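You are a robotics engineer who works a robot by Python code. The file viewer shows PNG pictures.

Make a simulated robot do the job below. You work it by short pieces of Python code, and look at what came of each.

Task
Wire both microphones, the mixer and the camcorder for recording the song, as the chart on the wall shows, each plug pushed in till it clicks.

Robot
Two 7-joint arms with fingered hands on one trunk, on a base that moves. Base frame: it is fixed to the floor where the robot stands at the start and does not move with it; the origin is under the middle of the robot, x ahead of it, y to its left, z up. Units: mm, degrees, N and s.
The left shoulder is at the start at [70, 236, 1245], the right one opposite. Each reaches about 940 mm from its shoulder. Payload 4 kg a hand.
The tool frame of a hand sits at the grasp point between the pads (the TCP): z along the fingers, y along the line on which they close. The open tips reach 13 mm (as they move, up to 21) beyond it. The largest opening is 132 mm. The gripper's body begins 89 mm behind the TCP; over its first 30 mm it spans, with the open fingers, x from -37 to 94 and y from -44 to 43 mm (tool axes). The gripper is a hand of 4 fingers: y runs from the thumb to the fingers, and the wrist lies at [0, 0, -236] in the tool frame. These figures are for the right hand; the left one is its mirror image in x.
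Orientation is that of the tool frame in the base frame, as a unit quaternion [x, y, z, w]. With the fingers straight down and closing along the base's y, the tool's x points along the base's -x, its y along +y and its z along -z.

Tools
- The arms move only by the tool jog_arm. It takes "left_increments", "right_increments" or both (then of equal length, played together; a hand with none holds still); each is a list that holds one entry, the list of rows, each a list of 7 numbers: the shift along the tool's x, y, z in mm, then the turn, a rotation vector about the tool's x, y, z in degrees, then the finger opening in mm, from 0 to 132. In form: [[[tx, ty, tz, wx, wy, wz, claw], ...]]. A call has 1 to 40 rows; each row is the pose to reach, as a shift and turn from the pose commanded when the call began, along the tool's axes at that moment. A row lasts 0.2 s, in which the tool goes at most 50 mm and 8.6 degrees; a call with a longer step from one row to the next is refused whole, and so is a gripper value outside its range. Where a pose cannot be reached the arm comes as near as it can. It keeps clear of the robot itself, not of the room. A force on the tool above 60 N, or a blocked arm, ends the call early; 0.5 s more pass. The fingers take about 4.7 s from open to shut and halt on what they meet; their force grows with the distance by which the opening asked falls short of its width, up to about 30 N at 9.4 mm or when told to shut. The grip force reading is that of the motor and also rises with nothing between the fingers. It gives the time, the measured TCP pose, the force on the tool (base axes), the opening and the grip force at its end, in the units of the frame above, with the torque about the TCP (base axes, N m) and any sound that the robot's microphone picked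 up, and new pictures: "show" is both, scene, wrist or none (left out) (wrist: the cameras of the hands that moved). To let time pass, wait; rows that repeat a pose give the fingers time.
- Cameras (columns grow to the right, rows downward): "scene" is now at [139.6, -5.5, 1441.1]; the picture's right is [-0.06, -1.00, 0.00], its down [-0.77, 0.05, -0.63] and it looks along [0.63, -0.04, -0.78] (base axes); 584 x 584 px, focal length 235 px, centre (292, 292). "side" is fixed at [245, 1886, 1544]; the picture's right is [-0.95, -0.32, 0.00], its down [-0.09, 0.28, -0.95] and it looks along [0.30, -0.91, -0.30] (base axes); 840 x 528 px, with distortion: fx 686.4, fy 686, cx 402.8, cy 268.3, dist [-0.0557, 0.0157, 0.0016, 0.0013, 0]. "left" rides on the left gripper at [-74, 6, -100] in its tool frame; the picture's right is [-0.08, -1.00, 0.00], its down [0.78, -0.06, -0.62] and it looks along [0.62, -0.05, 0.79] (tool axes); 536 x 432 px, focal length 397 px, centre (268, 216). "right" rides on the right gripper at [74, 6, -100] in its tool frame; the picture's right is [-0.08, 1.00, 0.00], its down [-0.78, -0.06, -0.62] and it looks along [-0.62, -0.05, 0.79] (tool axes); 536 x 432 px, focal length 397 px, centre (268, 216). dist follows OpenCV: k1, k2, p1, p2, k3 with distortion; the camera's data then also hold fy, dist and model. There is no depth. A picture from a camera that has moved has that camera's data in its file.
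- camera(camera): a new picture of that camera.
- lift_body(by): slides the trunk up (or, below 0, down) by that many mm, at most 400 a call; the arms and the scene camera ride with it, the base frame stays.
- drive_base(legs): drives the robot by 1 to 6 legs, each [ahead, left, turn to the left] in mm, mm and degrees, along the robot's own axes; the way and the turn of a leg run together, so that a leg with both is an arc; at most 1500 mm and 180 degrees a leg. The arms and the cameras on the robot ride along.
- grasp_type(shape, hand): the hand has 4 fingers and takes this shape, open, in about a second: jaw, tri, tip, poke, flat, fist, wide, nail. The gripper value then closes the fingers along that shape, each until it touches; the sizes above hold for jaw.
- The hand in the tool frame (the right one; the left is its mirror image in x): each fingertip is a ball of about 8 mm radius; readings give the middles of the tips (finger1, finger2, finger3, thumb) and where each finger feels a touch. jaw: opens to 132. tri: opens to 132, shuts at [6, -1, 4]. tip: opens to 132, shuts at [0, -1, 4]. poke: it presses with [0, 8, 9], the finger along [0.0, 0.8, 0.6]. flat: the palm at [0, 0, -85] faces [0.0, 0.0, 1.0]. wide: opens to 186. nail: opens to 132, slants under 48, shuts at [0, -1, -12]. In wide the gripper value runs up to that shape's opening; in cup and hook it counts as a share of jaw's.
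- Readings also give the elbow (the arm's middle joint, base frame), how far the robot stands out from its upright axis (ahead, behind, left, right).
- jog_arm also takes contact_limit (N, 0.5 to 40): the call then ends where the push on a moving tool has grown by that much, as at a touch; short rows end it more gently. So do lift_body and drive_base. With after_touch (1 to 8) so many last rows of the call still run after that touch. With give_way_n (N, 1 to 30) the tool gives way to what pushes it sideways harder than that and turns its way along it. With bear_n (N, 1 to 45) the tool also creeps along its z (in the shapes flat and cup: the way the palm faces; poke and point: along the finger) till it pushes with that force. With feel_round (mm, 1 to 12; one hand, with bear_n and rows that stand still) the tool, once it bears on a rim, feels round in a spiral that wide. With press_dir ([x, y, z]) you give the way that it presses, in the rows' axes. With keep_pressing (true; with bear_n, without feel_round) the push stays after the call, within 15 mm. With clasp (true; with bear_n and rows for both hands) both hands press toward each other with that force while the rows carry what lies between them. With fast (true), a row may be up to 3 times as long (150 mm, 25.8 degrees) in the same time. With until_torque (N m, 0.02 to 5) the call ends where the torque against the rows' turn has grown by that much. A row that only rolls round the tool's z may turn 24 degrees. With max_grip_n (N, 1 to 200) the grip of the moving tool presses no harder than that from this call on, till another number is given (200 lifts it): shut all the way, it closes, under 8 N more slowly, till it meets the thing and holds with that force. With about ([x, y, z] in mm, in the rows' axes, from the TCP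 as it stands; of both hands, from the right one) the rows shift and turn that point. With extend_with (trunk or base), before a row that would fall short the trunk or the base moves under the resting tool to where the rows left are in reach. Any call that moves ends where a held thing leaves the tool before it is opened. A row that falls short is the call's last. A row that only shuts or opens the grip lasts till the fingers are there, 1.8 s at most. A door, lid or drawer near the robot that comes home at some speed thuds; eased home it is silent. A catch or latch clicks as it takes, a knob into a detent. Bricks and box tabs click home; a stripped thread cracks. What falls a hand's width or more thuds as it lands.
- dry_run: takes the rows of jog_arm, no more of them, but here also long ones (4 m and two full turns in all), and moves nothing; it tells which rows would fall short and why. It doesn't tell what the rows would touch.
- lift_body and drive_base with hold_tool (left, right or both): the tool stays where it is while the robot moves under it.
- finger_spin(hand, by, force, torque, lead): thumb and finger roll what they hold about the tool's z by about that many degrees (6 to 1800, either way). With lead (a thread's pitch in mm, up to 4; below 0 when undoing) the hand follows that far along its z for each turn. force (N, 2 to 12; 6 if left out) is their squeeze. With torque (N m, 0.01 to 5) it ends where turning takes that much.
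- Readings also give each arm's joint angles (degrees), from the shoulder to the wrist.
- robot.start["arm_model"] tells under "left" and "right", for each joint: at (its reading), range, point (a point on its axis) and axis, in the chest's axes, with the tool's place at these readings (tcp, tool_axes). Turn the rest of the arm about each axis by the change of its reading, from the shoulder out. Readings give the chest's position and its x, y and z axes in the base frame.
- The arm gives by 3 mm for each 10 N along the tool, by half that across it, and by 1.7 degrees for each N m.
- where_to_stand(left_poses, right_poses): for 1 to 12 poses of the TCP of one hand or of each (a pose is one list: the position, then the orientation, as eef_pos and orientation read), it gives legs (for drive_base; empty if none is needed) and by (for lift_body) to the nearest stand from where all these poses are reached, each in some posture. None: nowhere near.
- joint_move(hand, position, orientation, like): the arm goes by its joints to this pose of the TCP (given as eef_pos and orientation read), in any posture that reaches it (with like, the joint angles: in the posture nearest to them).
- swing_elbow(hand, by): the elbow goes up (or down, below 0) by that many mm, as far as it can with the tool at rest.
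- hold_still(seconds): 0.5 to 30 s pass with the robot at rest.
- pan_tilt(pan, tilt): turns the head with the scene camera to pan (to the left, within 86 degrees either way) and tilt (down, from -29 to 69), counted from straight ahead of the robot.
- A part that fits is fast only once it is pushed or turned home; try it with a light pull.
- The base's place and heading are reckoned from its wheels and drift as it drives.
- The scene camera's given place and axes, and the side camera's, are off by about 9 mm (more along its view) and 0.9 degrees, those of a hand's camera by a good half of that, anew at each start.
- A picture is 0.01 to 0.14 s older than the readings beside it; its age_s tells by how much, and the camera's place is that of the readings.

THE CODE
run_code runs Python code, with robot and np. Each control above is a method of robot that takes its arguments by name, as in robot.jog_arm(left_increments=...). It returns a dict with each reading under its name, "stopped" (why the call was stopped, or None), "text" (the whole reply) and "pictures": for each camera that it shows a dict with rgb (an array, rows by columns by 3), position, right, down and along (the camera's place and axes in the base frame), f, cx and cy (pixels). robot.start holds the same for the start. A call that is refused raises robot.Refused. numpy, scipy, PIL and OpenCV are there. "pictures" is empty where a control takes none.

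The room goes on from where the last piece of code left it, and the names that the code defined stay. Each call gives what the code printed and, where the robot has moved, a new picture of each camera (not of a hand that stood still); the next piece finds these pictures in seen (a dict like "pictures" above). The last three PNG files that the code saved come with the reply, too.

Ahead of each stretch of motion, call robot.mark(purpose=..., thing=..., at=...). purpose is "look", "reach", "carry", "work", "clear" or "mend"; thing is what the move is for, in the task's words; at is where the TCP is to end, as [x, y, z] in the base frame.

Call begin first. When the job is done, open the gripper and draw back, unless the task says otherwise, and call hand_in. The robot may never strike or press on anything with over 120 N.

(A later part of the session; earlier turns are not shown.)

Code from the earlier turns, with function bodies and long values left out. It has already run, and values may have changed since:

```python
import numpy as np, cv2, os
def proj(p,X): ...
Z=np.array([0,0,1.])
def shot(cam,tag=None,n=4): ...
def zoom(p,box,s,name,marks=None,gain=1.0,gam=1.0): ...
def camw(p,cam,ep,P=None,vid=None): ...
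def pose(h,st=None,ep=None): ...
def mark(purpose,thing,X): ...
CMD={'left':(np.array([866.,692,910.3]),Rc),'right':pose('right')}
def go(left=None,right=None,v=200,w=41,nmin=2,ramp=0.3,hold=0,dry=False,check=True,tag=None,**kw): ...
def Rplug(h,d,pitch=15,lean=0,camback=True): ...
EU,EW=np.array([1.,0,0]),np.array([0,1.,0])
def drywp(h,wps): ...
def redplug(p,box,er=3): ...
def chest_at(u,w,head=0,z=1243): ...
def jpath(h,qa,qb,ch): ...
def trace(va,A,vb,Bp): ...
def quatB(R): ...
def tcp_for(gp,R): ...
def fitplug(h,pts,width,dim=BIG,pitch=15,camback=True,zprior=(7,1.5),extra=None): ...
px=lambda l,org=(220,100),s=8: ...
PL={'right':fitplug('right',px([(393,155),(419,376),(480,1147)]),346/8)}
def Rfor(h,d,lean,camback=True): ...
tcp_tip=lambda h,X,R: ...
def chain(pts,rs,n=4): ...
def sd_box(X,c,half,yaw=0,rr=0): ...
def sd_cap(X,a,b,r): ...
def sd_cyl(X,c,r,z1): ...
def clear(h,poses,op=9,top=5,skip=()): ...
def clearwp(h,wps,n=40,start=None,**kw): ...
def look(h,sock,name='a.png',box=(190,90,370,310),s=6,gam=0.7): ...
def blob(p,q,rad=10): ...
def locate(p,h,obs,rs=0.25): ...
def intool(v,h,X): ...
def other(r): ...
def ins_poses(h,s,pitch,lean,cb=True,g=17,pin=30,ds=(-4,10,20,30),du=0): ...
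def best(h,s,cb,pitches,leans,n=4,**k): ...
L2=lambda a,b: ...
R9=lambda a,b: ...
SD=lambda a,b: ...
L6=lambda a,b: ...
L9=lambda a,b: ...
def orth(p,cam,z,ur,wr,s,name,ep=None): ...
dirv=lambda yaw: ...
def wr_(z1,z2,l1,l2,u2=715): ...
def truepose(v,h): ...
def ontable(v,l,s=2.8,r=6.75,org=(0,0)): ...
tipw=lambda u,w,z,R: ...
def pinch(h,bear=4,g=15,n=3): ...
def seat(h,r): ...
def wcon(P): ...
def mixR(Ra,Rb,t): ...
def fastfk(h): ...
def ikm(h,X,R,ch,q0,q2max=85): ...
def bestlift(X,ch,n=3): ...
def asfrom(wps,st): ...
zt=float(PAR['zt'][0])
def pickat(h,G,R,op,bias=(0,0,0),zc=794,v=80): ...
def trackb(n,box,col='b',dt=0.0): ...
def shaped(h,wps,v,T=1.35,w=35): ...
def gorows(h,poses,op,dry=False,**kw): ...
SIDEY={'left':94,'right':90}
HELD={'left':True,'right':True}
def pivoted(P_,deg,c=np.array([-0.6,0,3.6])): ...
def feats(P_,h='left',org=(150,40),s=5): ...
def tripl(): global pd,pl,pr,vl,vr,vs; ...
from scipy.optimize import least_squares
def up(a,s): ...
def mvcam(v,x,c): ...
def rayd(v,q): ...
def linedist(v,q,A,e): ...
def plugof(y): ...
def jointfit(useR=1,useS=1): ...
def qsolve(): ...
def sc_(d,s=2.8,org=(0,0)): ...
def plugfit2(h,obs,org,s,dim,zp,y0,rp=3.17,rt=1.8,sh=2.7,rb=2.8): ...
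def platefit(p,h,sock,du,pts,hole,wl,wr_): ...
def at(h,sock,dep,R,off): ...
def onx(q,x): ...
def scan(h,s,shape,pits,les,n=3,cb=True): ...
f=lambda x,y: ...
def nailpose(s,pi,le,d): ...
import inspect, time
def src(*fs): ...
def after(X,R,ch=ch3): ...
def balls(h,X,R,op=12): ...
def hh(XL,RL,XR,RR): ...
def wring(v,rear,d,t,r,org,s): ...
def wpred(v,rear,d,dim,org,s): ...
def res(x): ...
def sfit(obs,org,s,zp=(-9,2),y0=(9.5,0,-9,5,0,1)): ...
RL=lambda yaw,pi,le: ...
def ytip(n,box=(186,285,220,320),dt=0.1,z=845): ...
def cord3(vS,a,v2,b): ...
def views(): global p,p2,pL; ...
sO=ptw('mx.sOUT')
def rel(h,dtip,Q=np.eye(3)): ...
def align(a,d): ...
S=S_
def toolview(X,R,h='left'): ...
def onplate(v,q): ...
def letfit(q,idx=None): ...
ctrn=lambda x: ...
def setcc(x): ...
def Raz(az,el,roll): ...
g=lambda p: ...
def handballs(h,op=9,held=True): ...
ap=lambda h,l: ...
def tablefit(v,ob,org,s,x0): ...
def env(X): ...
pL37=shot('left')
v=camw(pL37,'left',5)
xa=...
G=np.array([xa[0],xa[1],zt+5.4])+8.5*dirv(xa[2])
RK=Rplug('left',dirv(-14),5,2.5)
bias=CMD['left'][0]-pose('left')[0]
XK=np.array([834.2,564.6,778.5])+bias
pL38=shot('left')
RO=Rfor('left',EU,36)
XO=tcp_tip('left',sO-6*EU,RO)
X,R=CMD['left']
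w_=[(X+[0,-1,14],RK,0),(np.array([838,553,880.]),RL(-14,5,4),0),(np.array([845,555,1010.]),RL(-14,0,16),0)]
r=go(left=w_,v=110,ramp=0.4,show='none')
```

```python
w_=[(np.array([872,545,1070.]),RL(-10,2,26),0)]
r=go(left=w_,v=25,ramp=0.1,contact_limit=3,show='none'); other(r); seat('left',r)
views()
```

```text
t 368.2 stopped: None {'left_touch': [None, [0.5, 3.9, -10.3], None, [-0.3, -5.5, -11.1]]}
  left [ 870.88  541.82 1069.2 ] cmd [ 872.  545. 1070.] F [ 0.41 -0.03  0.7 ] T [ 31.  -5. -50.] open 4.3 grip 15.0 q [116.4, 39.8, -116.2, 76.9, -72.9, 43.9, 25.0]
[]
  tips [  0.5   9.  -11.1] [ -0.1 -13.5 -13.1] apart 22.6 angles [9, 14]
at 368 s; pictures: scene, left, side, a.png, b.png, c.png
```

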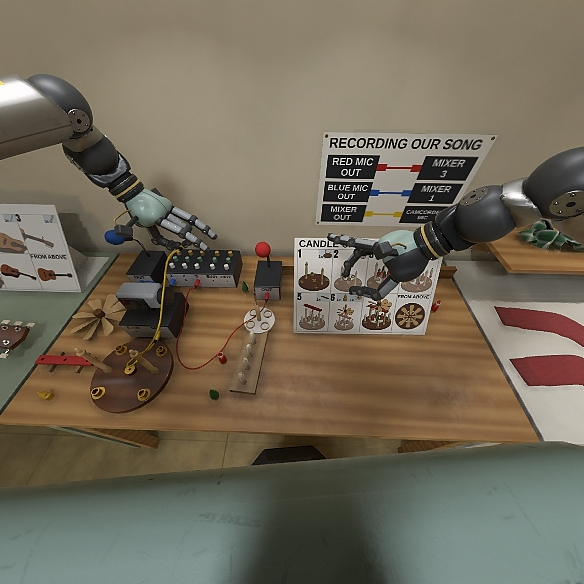

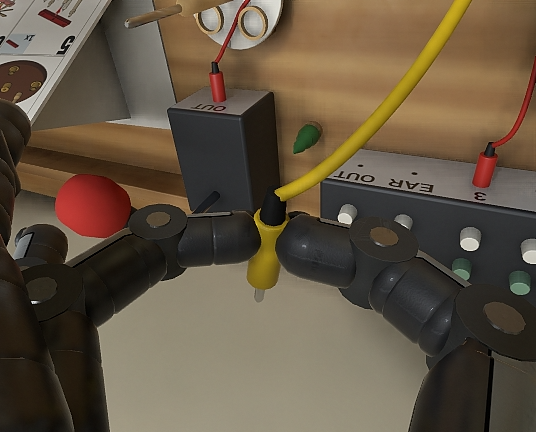

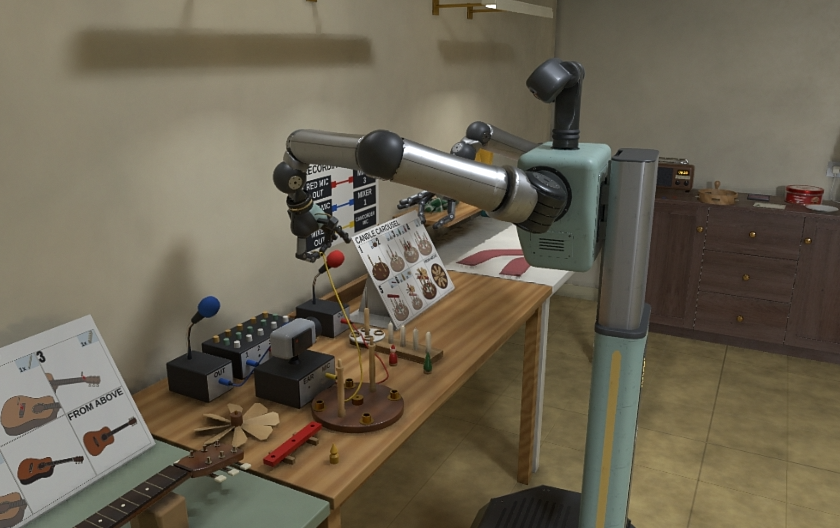

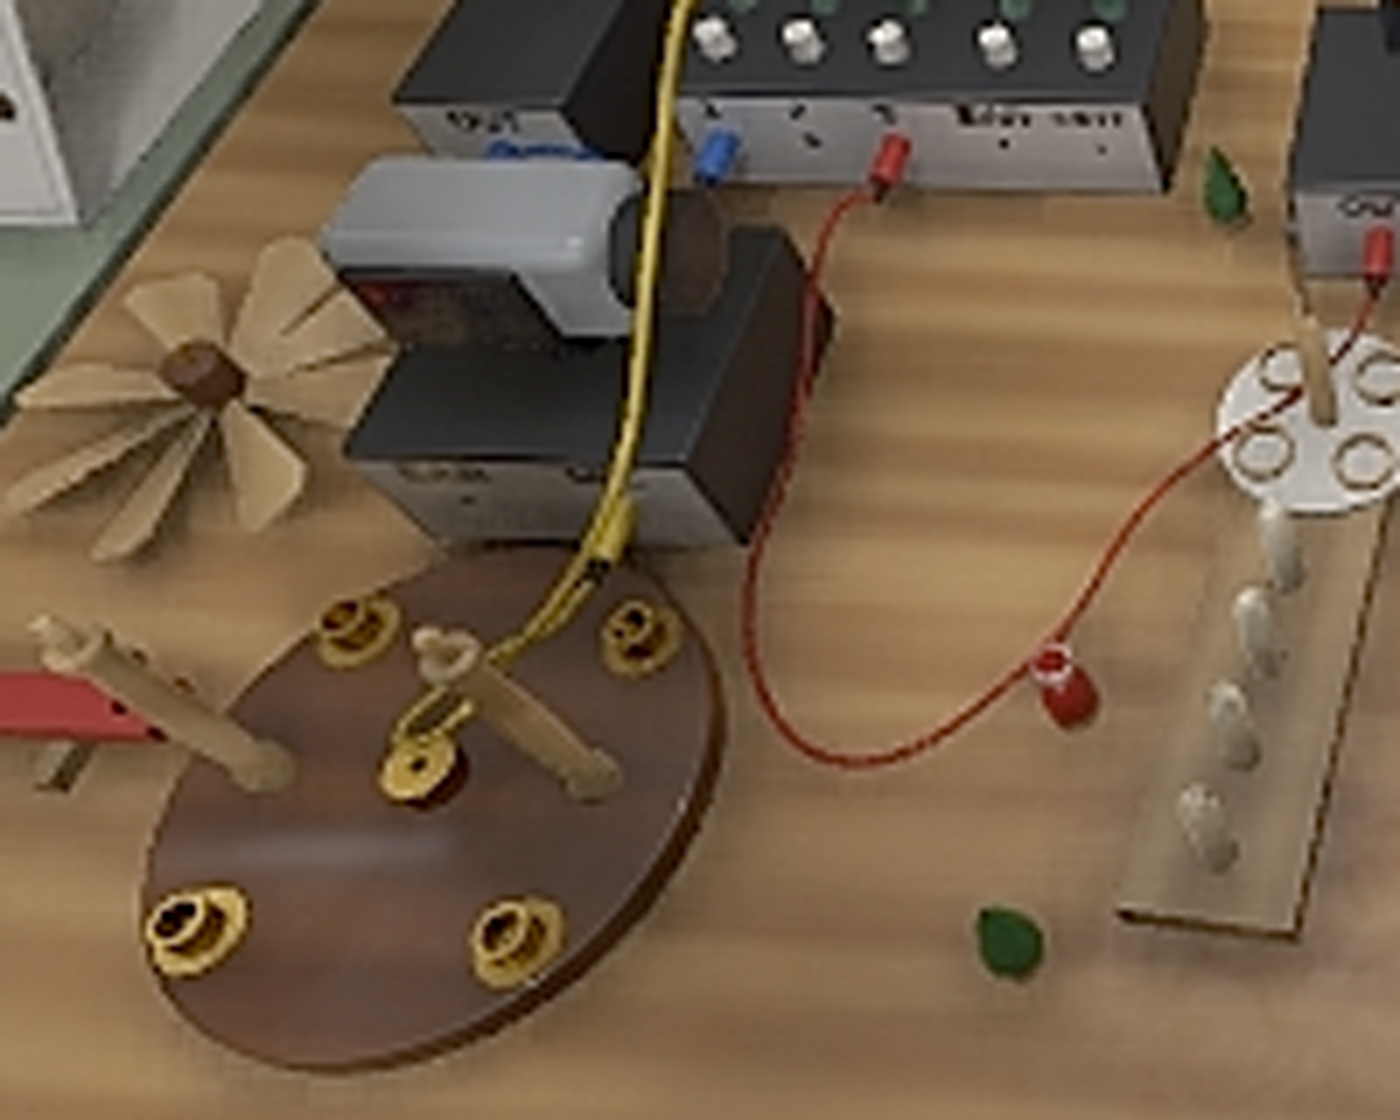

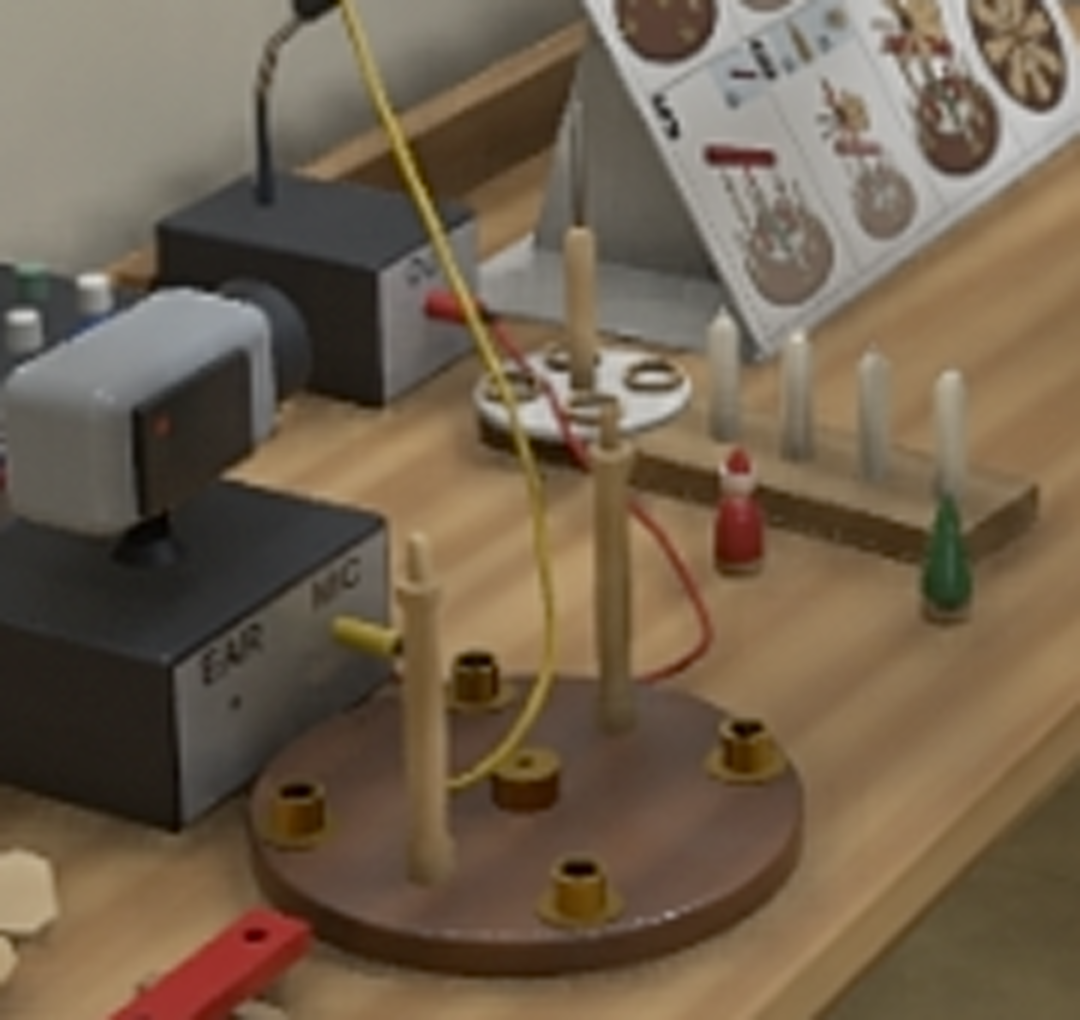

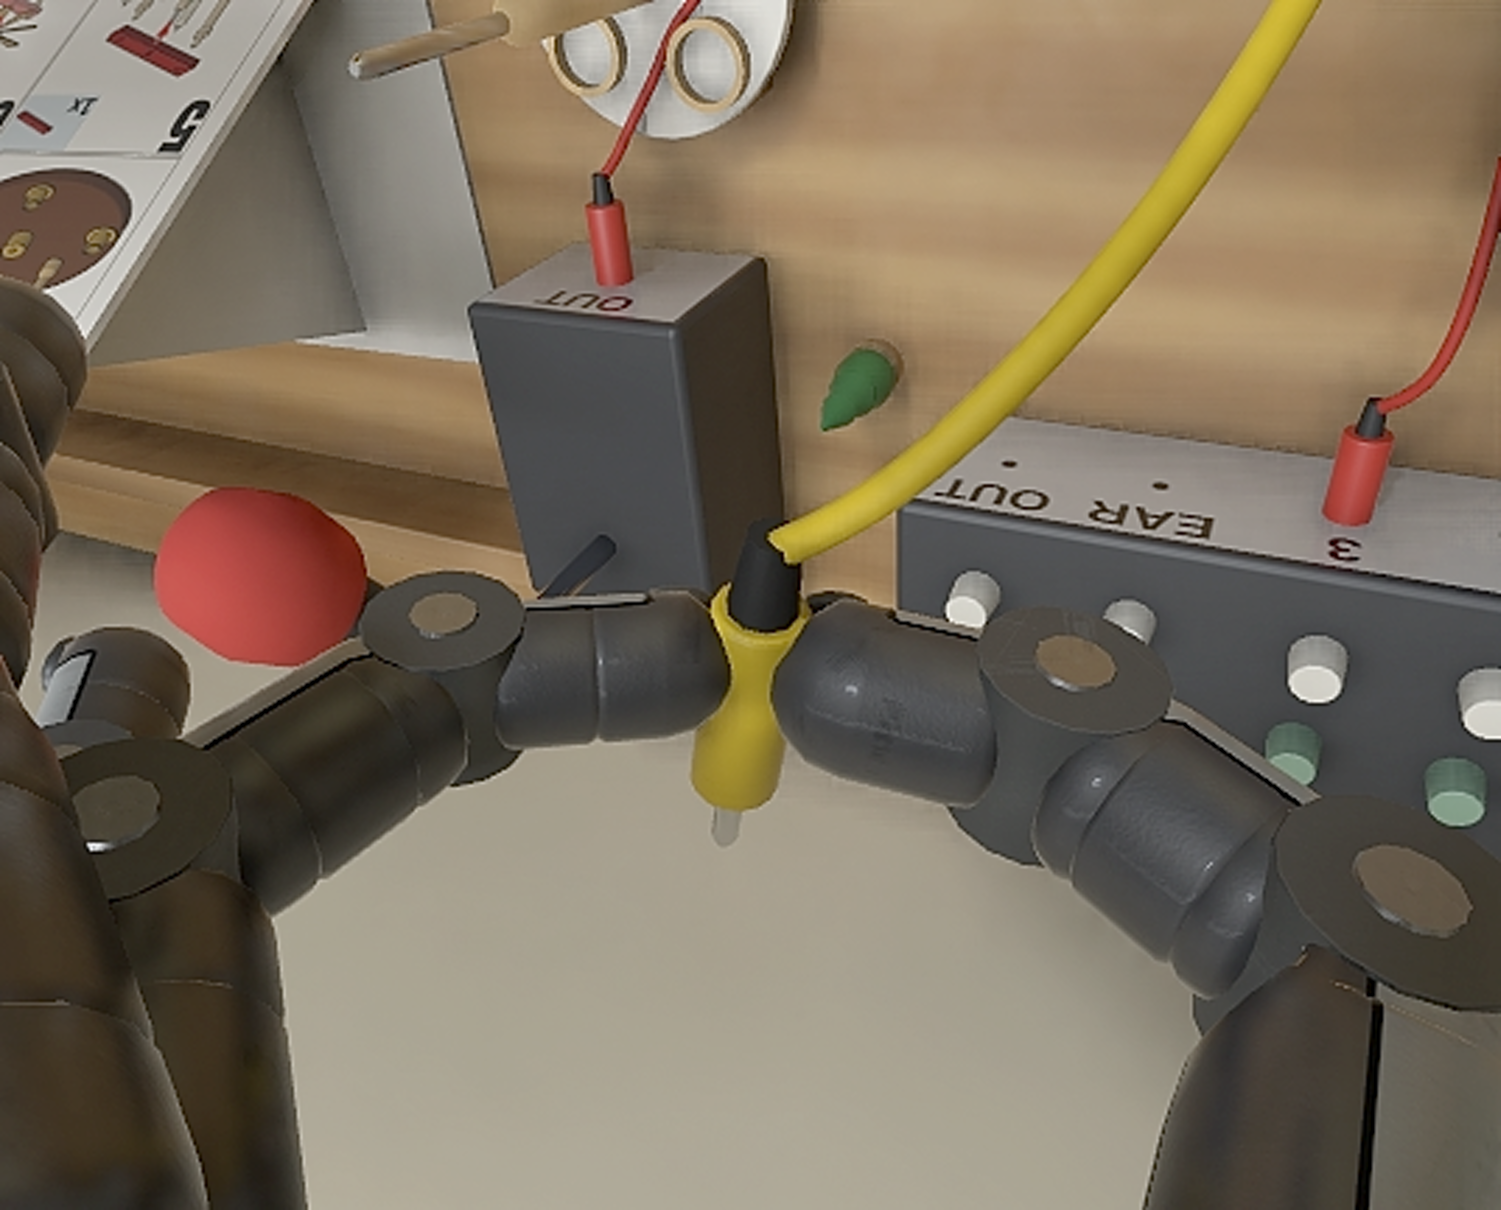

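```python
print(S['left_fingertips'])
for le in(26,30,34,38,42):
    R=Rfor('left',EU,le); ps=[(tcp_tip('left',sO+d*EU,R),R) for d in(-9,0,7,14)]; HELD['left']=False
    SIDEY['left']=78; a=clear('left',ps,op=6,top=4); b=clear('left',ps[-1:],op=18,top=3); print(le,a,b)
RO=Rfor('left',EU,34); XO=tcp_tip('left',sO-6*EU,RO)
w_=[(np.array([922,520,965.]),RL(-4,4,32),0),(np.array([942,510,885.]),RO,0),(XO+[-3,0,8],RO,0)]
HELD['left']=True; SIDEY['left']=85
print(clearwp('left',w_,op=8,top=4),drywp('left',w_+[(XO+[30,0,0],RO,0)]))
```

```text
[[-23.1, 78.4, 3.0], [0.5, 9.0, -11.1], [22.6, 78.5, 3.5], [-0.1, -13.5, -13.1]]
26 [(4.0, 'tree2', 'side-1', 1), (9.7, 'mx', 'thumb', 3), (19.9, 'rm', 'side+1', 3), (22.5, 'knobs', 'side-1', 3)] [(9.7, 'mx', 'finger', 0), (13.2, 'rm', 'side+1', 0), (20.5, 'tree2', 'finger', 0)]
30 [(7.6, 'tree2', 'side-1', 1), (9.7, 'mx', 'thumb', 3), (21.6, 'knobs', 'side-1', 3), (21.6, 'rm', 'side+1', 3)] [(9.6, 'mx', 'finger', 0), (19.2, 'table', 'thumb', 0), (20.3, 'rm', 'side+1', 0)]
34 [(9.7, 'mx', 'thumb', 3), (11.5, 'tree2', 'side-1', 1), (20.0, 'table', 'thumb', 0), (20.9, 'knobs', 'side-1', 3)] [(9.6, 'mx', 'finger', 0), (16.6, 'table', 'thumb', 0), (19.5, 'plug mx.s3', 'thumb', 0)]
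38 [(9.7, 'mx', 'thumb', 3), (15.7, 'tree2', 'side-1', 1), (17.8, 'table', 'thumb', 0), (20.4, 'knobs', 'side-1', 3)] [(9.6, 'mx', 'finger', 0), (14.1, 'table', 'thumb', 0), (19.3, 'plug mx.s3', 'thumb', 0)]
42 [(9.7, 'mx', 'thumb', 3), (15.7, 'table', 'thumb', 0), (19.1, 'knobs', 'side-1', 3), (19.9, 'tree2', 'side-1', 1)] [(9.6, 'mx', 'finger', 0), (11.7, 'table', 'thumb', 0), (19.7, 'plug mx.s3', 'thumb', 0)]
[(8.6, 'mx', 'held', 39), (25.3, 'plug mx.s3', 'thumb', 39), (25.6, 'rm', 'side+1', 39), (27.3, 'tree2', 'side-1', 39)] ['every row is in reach']
at 368 s; pictures: scene, side
```

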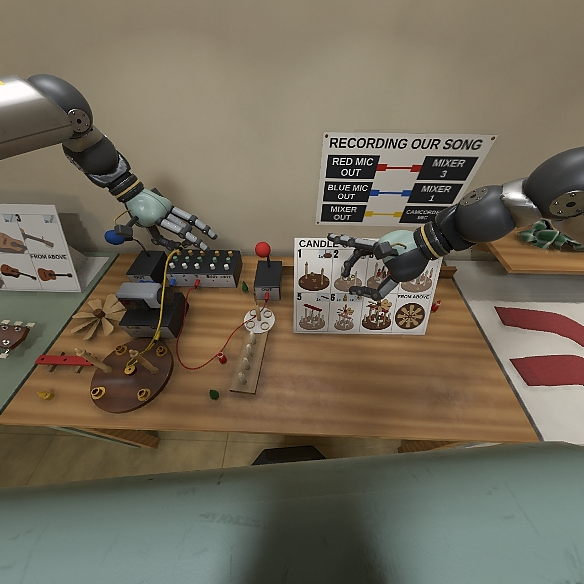

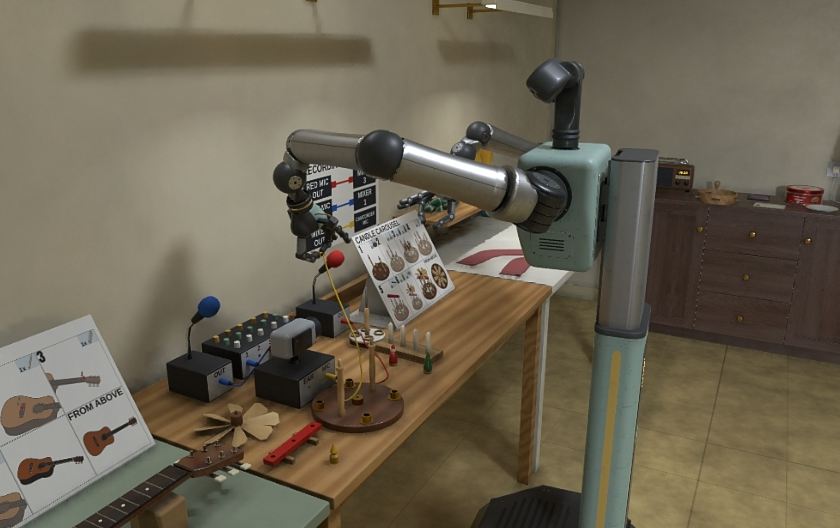

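```python
RO=Rfor('left',EU,35); XO=tcp_tip('left',sO-6*EU,RO)
w_=[(np.array([922,520,965.]),RL(-4,4,32),0),(np.array([942,510,885.]),RO,0),(XO+[-2,0,3],RO,0)]
r=go(left=w_,v=130,ramp=0.4,show='none'); other(r); seat('left',r)
pL40=shot('left',n=8); S40=S
zoom(pL40,(200,170,330,330),8,'a.png',gam=0.6); zoom(pL40,(60,130,460,432),3.8,'b.png',gam=0.6)
p=shot('scene',n=4); zoom(p,(110,240,290,390),8,'c.png',gam=0.75)
v=camw(pL40,'left',5); print((proj(v,sO)-[200,170])*8)
```

```text
t 371.4 stopped: None {'left_touch': [None, [-0.2, 4.1, -9.6], None, [0.5, -6.5, -11.2]]}
  left [947.53 508.8  815.9 ] cmd [946.07 508.01 816.84] F [-0.29  0.46 -0.2 ] T [-31.   5. -10.] open 4.3 grip 14.9 q [81.9, 29.8, -111.2, 51.4, -45.2, 39.1, 30.4]
[]
  tips [  0.5   9.  -11.1] [ -0.1 -13.5 -13.1] apart 22.6 angles [17, 15]
[ 481.62 1093.93]
at 371 s; pictures: scene, left, side, a.png, b.png, c.png
```

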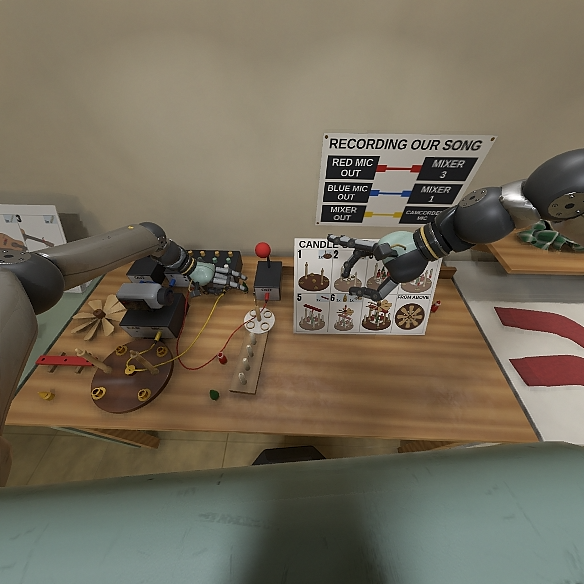

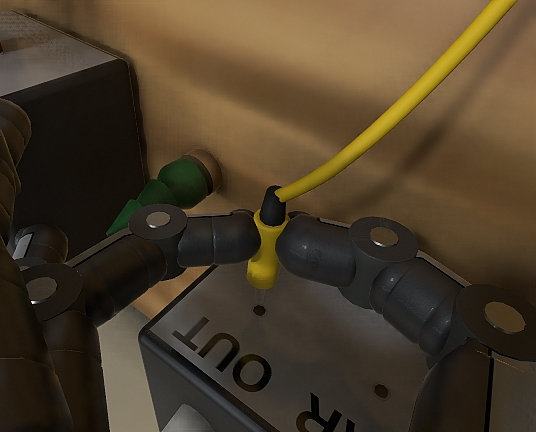

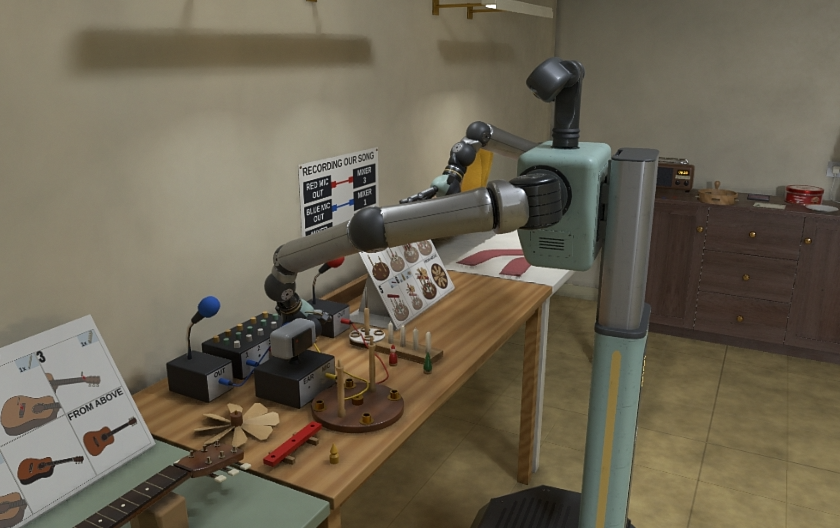

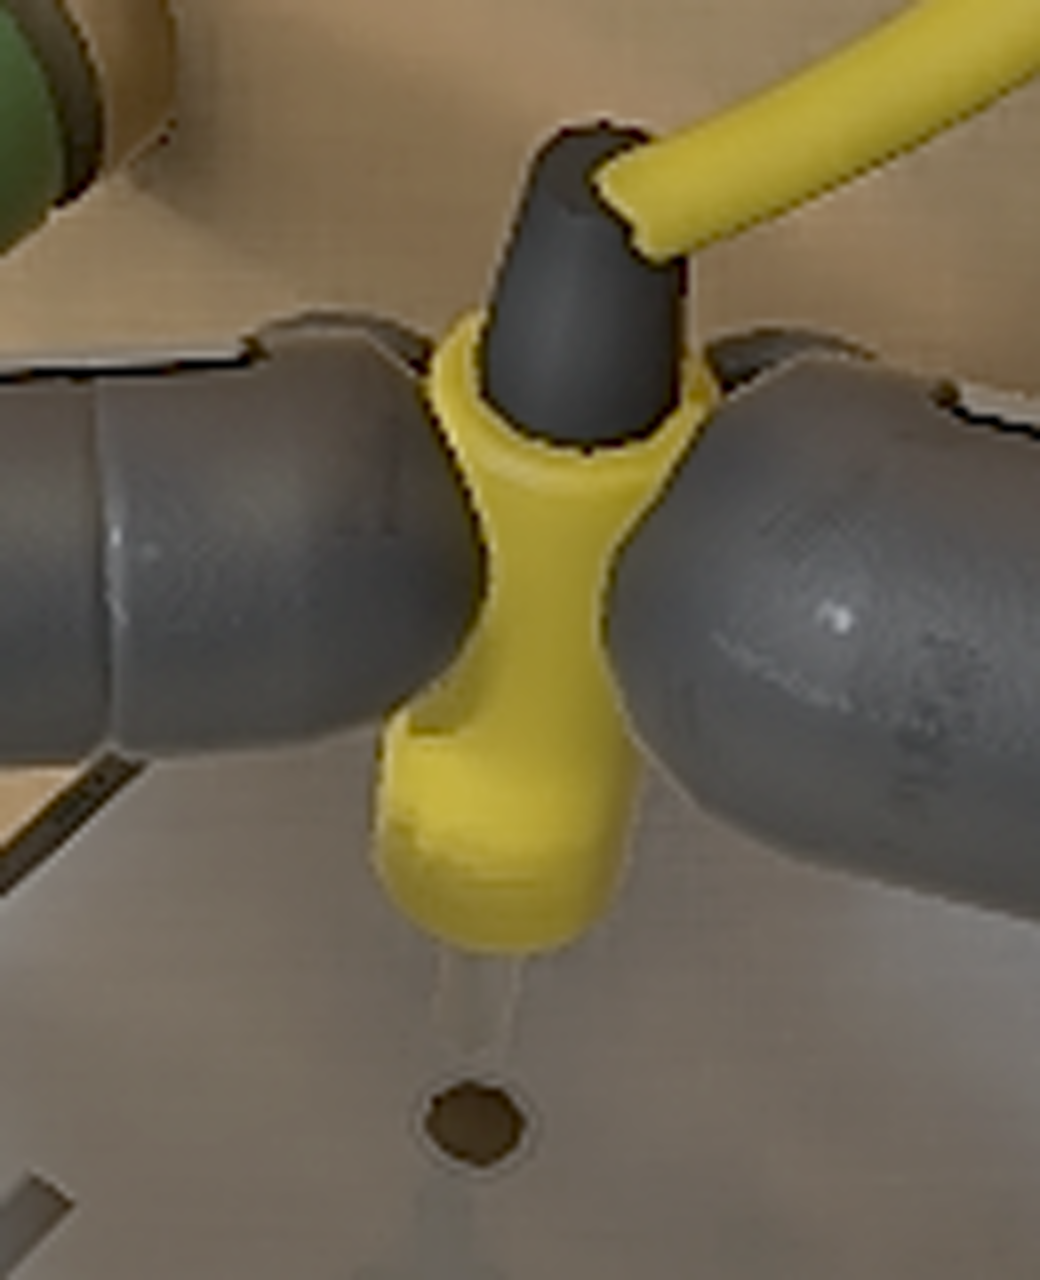

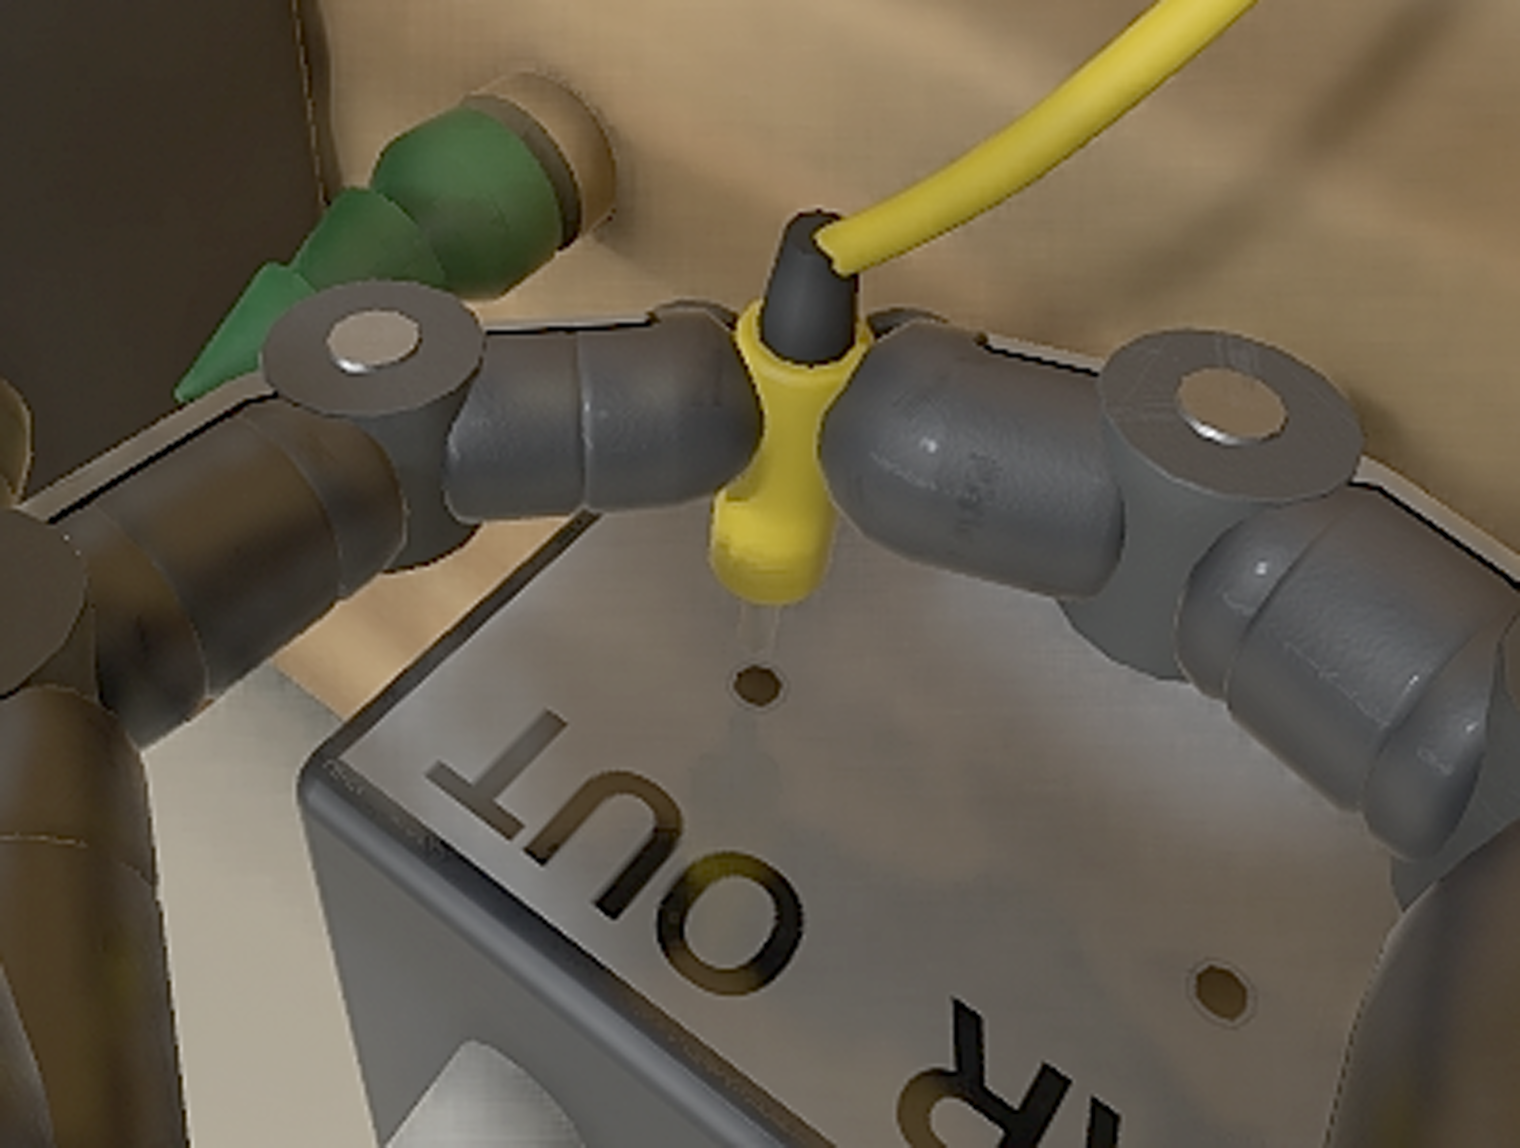

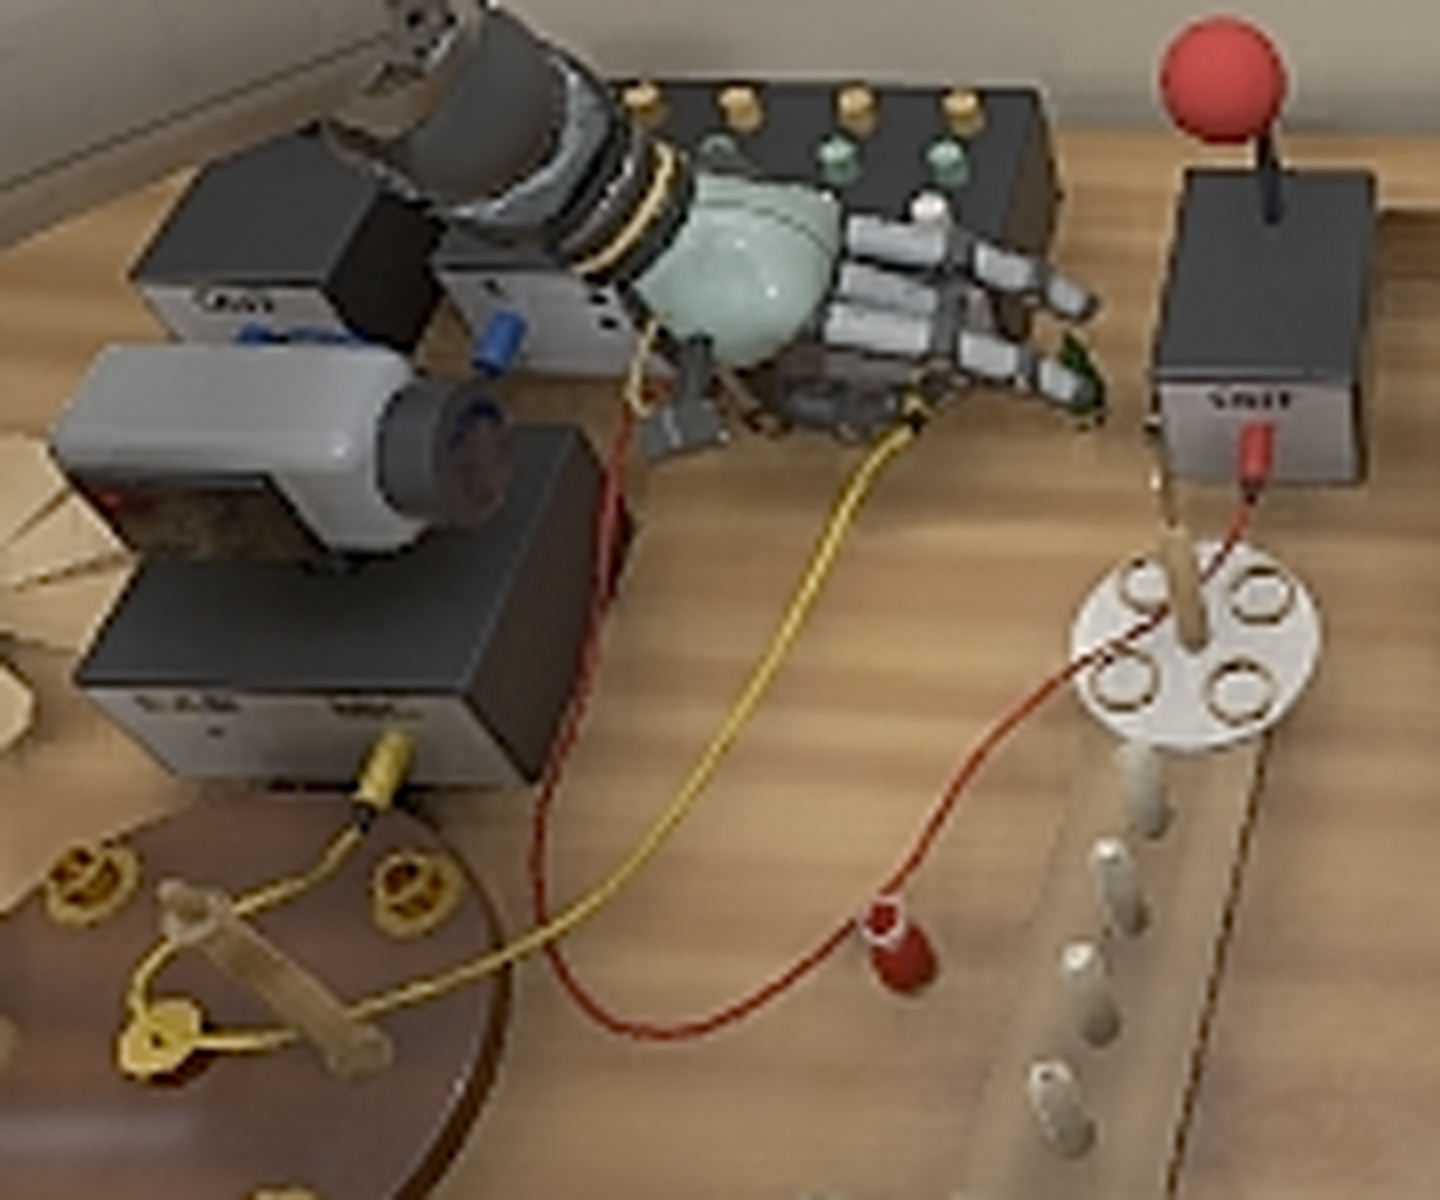

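```python
PL['left']=sfit({'bootTop':124,'rearL':427,'rearR':718,'rearY':397,'frontBot':956,'frontL':374,'frontR':628,'tipX':472},(200,170),8,zp=(-8.3,0.7))
du=dirv(0.1); dw=np.cross(Z,du)
def outfit(p,obs):
    v0=camw(p,'left',5); X0_,R0_=truepose(v0,'left')
    def res(x):
        v,Q=mvcam(v0,x[:6],X0_); o=[x[:3]/3,x[3:6]/0.3,x[6:8]/0.4]
        M={'OUT':(sO,0.2),'EAR':(sO+50*dw,0.25),'Rt':(sO-(25.8+x[6])*dw+(31+x[7])*Z,0.4)}
        for k,q in obs.items(): o.append((proj(v,M[k][0])-q)/M[k][1])
        return np.concatenate(o)
    o=least_squares(res,np.zeros(8)); v,Q=mvcam(v0,o.x[:6],X0_); print(o.x,np.sqrt(np.diag(np.linalg.inv(o.jac.T@o.jac)))[:3],o.fun[8:].round(1)); return truepose(v,'left')
Xt,Rt=outfit(pL40,{'OUT':px([(475,1123)],(200,170),8)[0],'EAR':px([(1221,992)],(60,130),3.8)[0],'Rt':px([(339,759)],(60,130),3.8)[0]})
Xm,Rm=pose('left'); e=Xt+Rt@PL['left']['tip']-sO; print('tip-hole',e,'believed',Xm+Rm@PL['left']['tip']-sO,'dir',Rt@PL['left']['d']*57.3,rayd(v,[259.4,310.4]))
```

```text
plug [ 7.69 -0.81 -8.49  5.15  1.43] res [ 0.1  0.2  0.1 -0.2  0.  -0.1 -0.9  0.7 -0.3]
[-0.88 -0.38 -0.96  0.06  0.02 -0.05 -0.06 -0.2 ] [0.27 0.2  0.27] [ 0.2 -0.1 -0.1  0.1 -0.1  0.1]
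tip-hole [-9.06  0.04  1.69] believed [-6.85  0.48  2.5 ] dir [57.3  -0.62  0.27] [ 0.83 -0.27 -0.49]
at 371 s; pictures: none, as the robot has not moved
```

```python
mark('work','yellow lead',tcp_tip('left',sO+13*du,RO))
Xpre=pose('left')[0].copy(); off=np.array([0,0.3,-0.6])
r=go(left=[rel('left',5*du+off),rel('left',18*du+off)],v=14,ramp=0.2,contact_limit=7,show='none'); other(r); print(r.get('left_touch'),'went',pose('left')[0]-Xpre)
time.sleep(0.5)
pL41=shot('left',n=6); zoom(pL41,(200,170,330,330),8,'a.png',gam=0.6)
```

```text
t 373.8 stopped: stopped in row 8 (left hand): the force on the tool changed by as much as was asked; the commanded pose now lies on the row's line, as far along as the tool got {'left_touch': [None, [-0.3, 3.4, -10.3], None, [-0.4, -5.7, -11.1]], 'stopped in row 8 (left hand)': "the force on the tool changed by as much as was asked; the commanded pose now lies on the row's line, as far along as the tool got"}
  left [961.1  510.02 815.6 ] cmd [961.1  510.02 815.6 ] F [-4.77  1.07  0.4 ] T [ -5. -31.  50.] open 4.3 grip 14.8 q [81.6, 25.7, -113.3, 44.1, -45.0, 43.3, 29.7]
["stopped in row 8 (left hand): the force on the tool changed by as much as was asked; the commanded pose now lies on the row's line, as far along as the tool got"]
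[None, [-0.3, 3.4, -10.3], None, [-0.4, -5.7, -11.1]] went [13.58  1.22 -0.3 ]
at 374 s; pictures: scene, left, side, a.png
```

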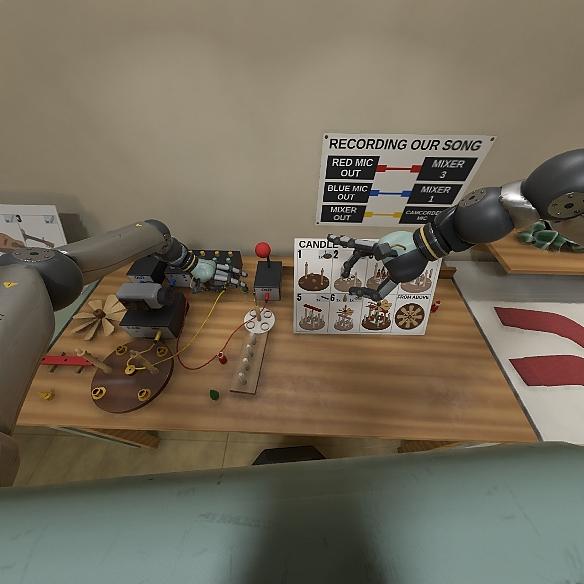

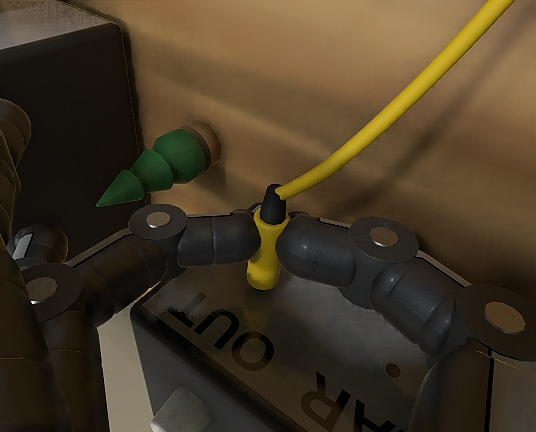

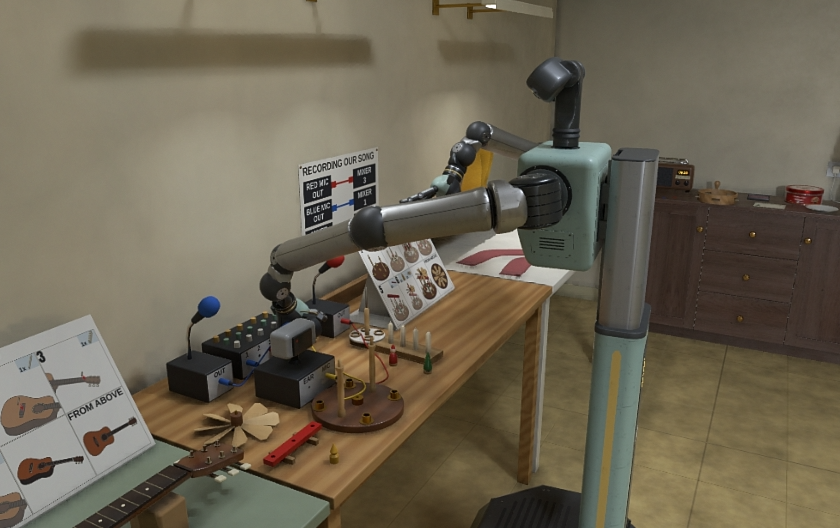

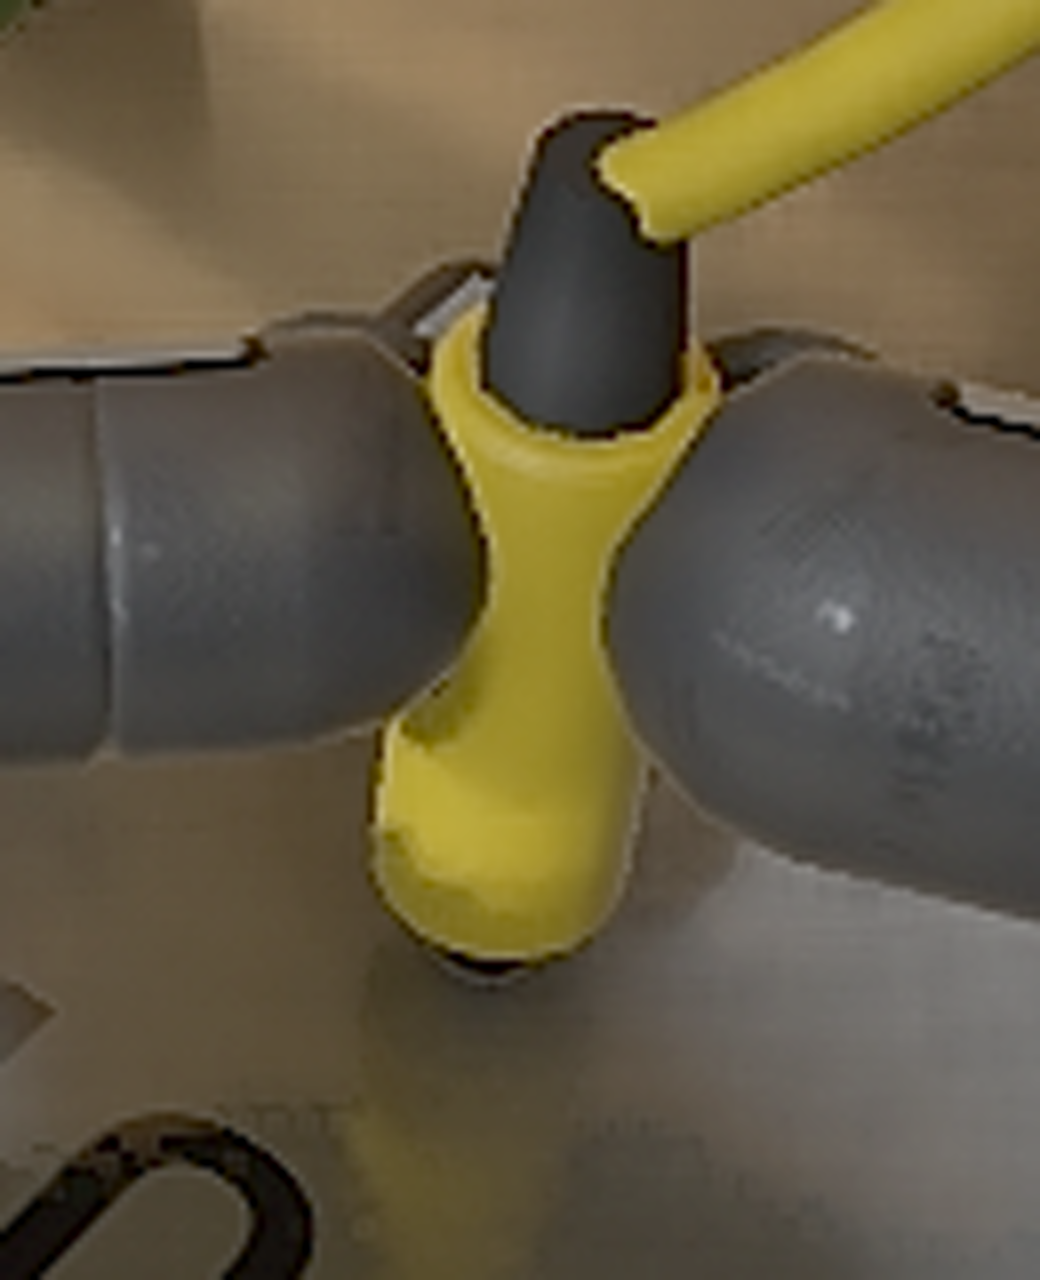

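```python
r=go(left=[rel('left',10*du+[0,0.2,0.3])],v=9,ramp=0.45,contact_limit=14,max_grip_n=30,show='none'); other(r); seat('left',r); print(r.get('left_touch'),'went',pose('left')[0]-Xpre)
time.sleep(0.5)
pL42=shot('left',n=6); zoom(pL42,(200,170,330,330),8,'a.png',gam=0.6); zoom(pL42,(60,130,460,432),3.8,'b.png',gam=0.6)
```

```text
t 375.8 stopped: None {'left_touch': [None, [1.4, 3.7, -8.5], None, [2.0, -6.0, -9.8]], 'heard': 'snap'}
  left [969.11 509.96 814.8 ] cmd [971.1  510.23 815.9 ] F [-12.34  -0.29   0.7 ] T [-14. -33.  40.] open 3.0 grip 30.8 q [81.4, 23.0, -115.2, 39.4, -44.7, 46.4, 29.5]
['heard: snap']
  tips [  0.1   8.1 -11.1] [ -0.3 -11.7 -13.5] apart 19.9 angles [31, 33]
[None, [1.4, 3.7, -8.5], None, [2.0, -6.0, -9.8]] went [21.58  1.16 -1.1 ]
at 376 s; pictures: scene, left, side, a.png, b.png
```

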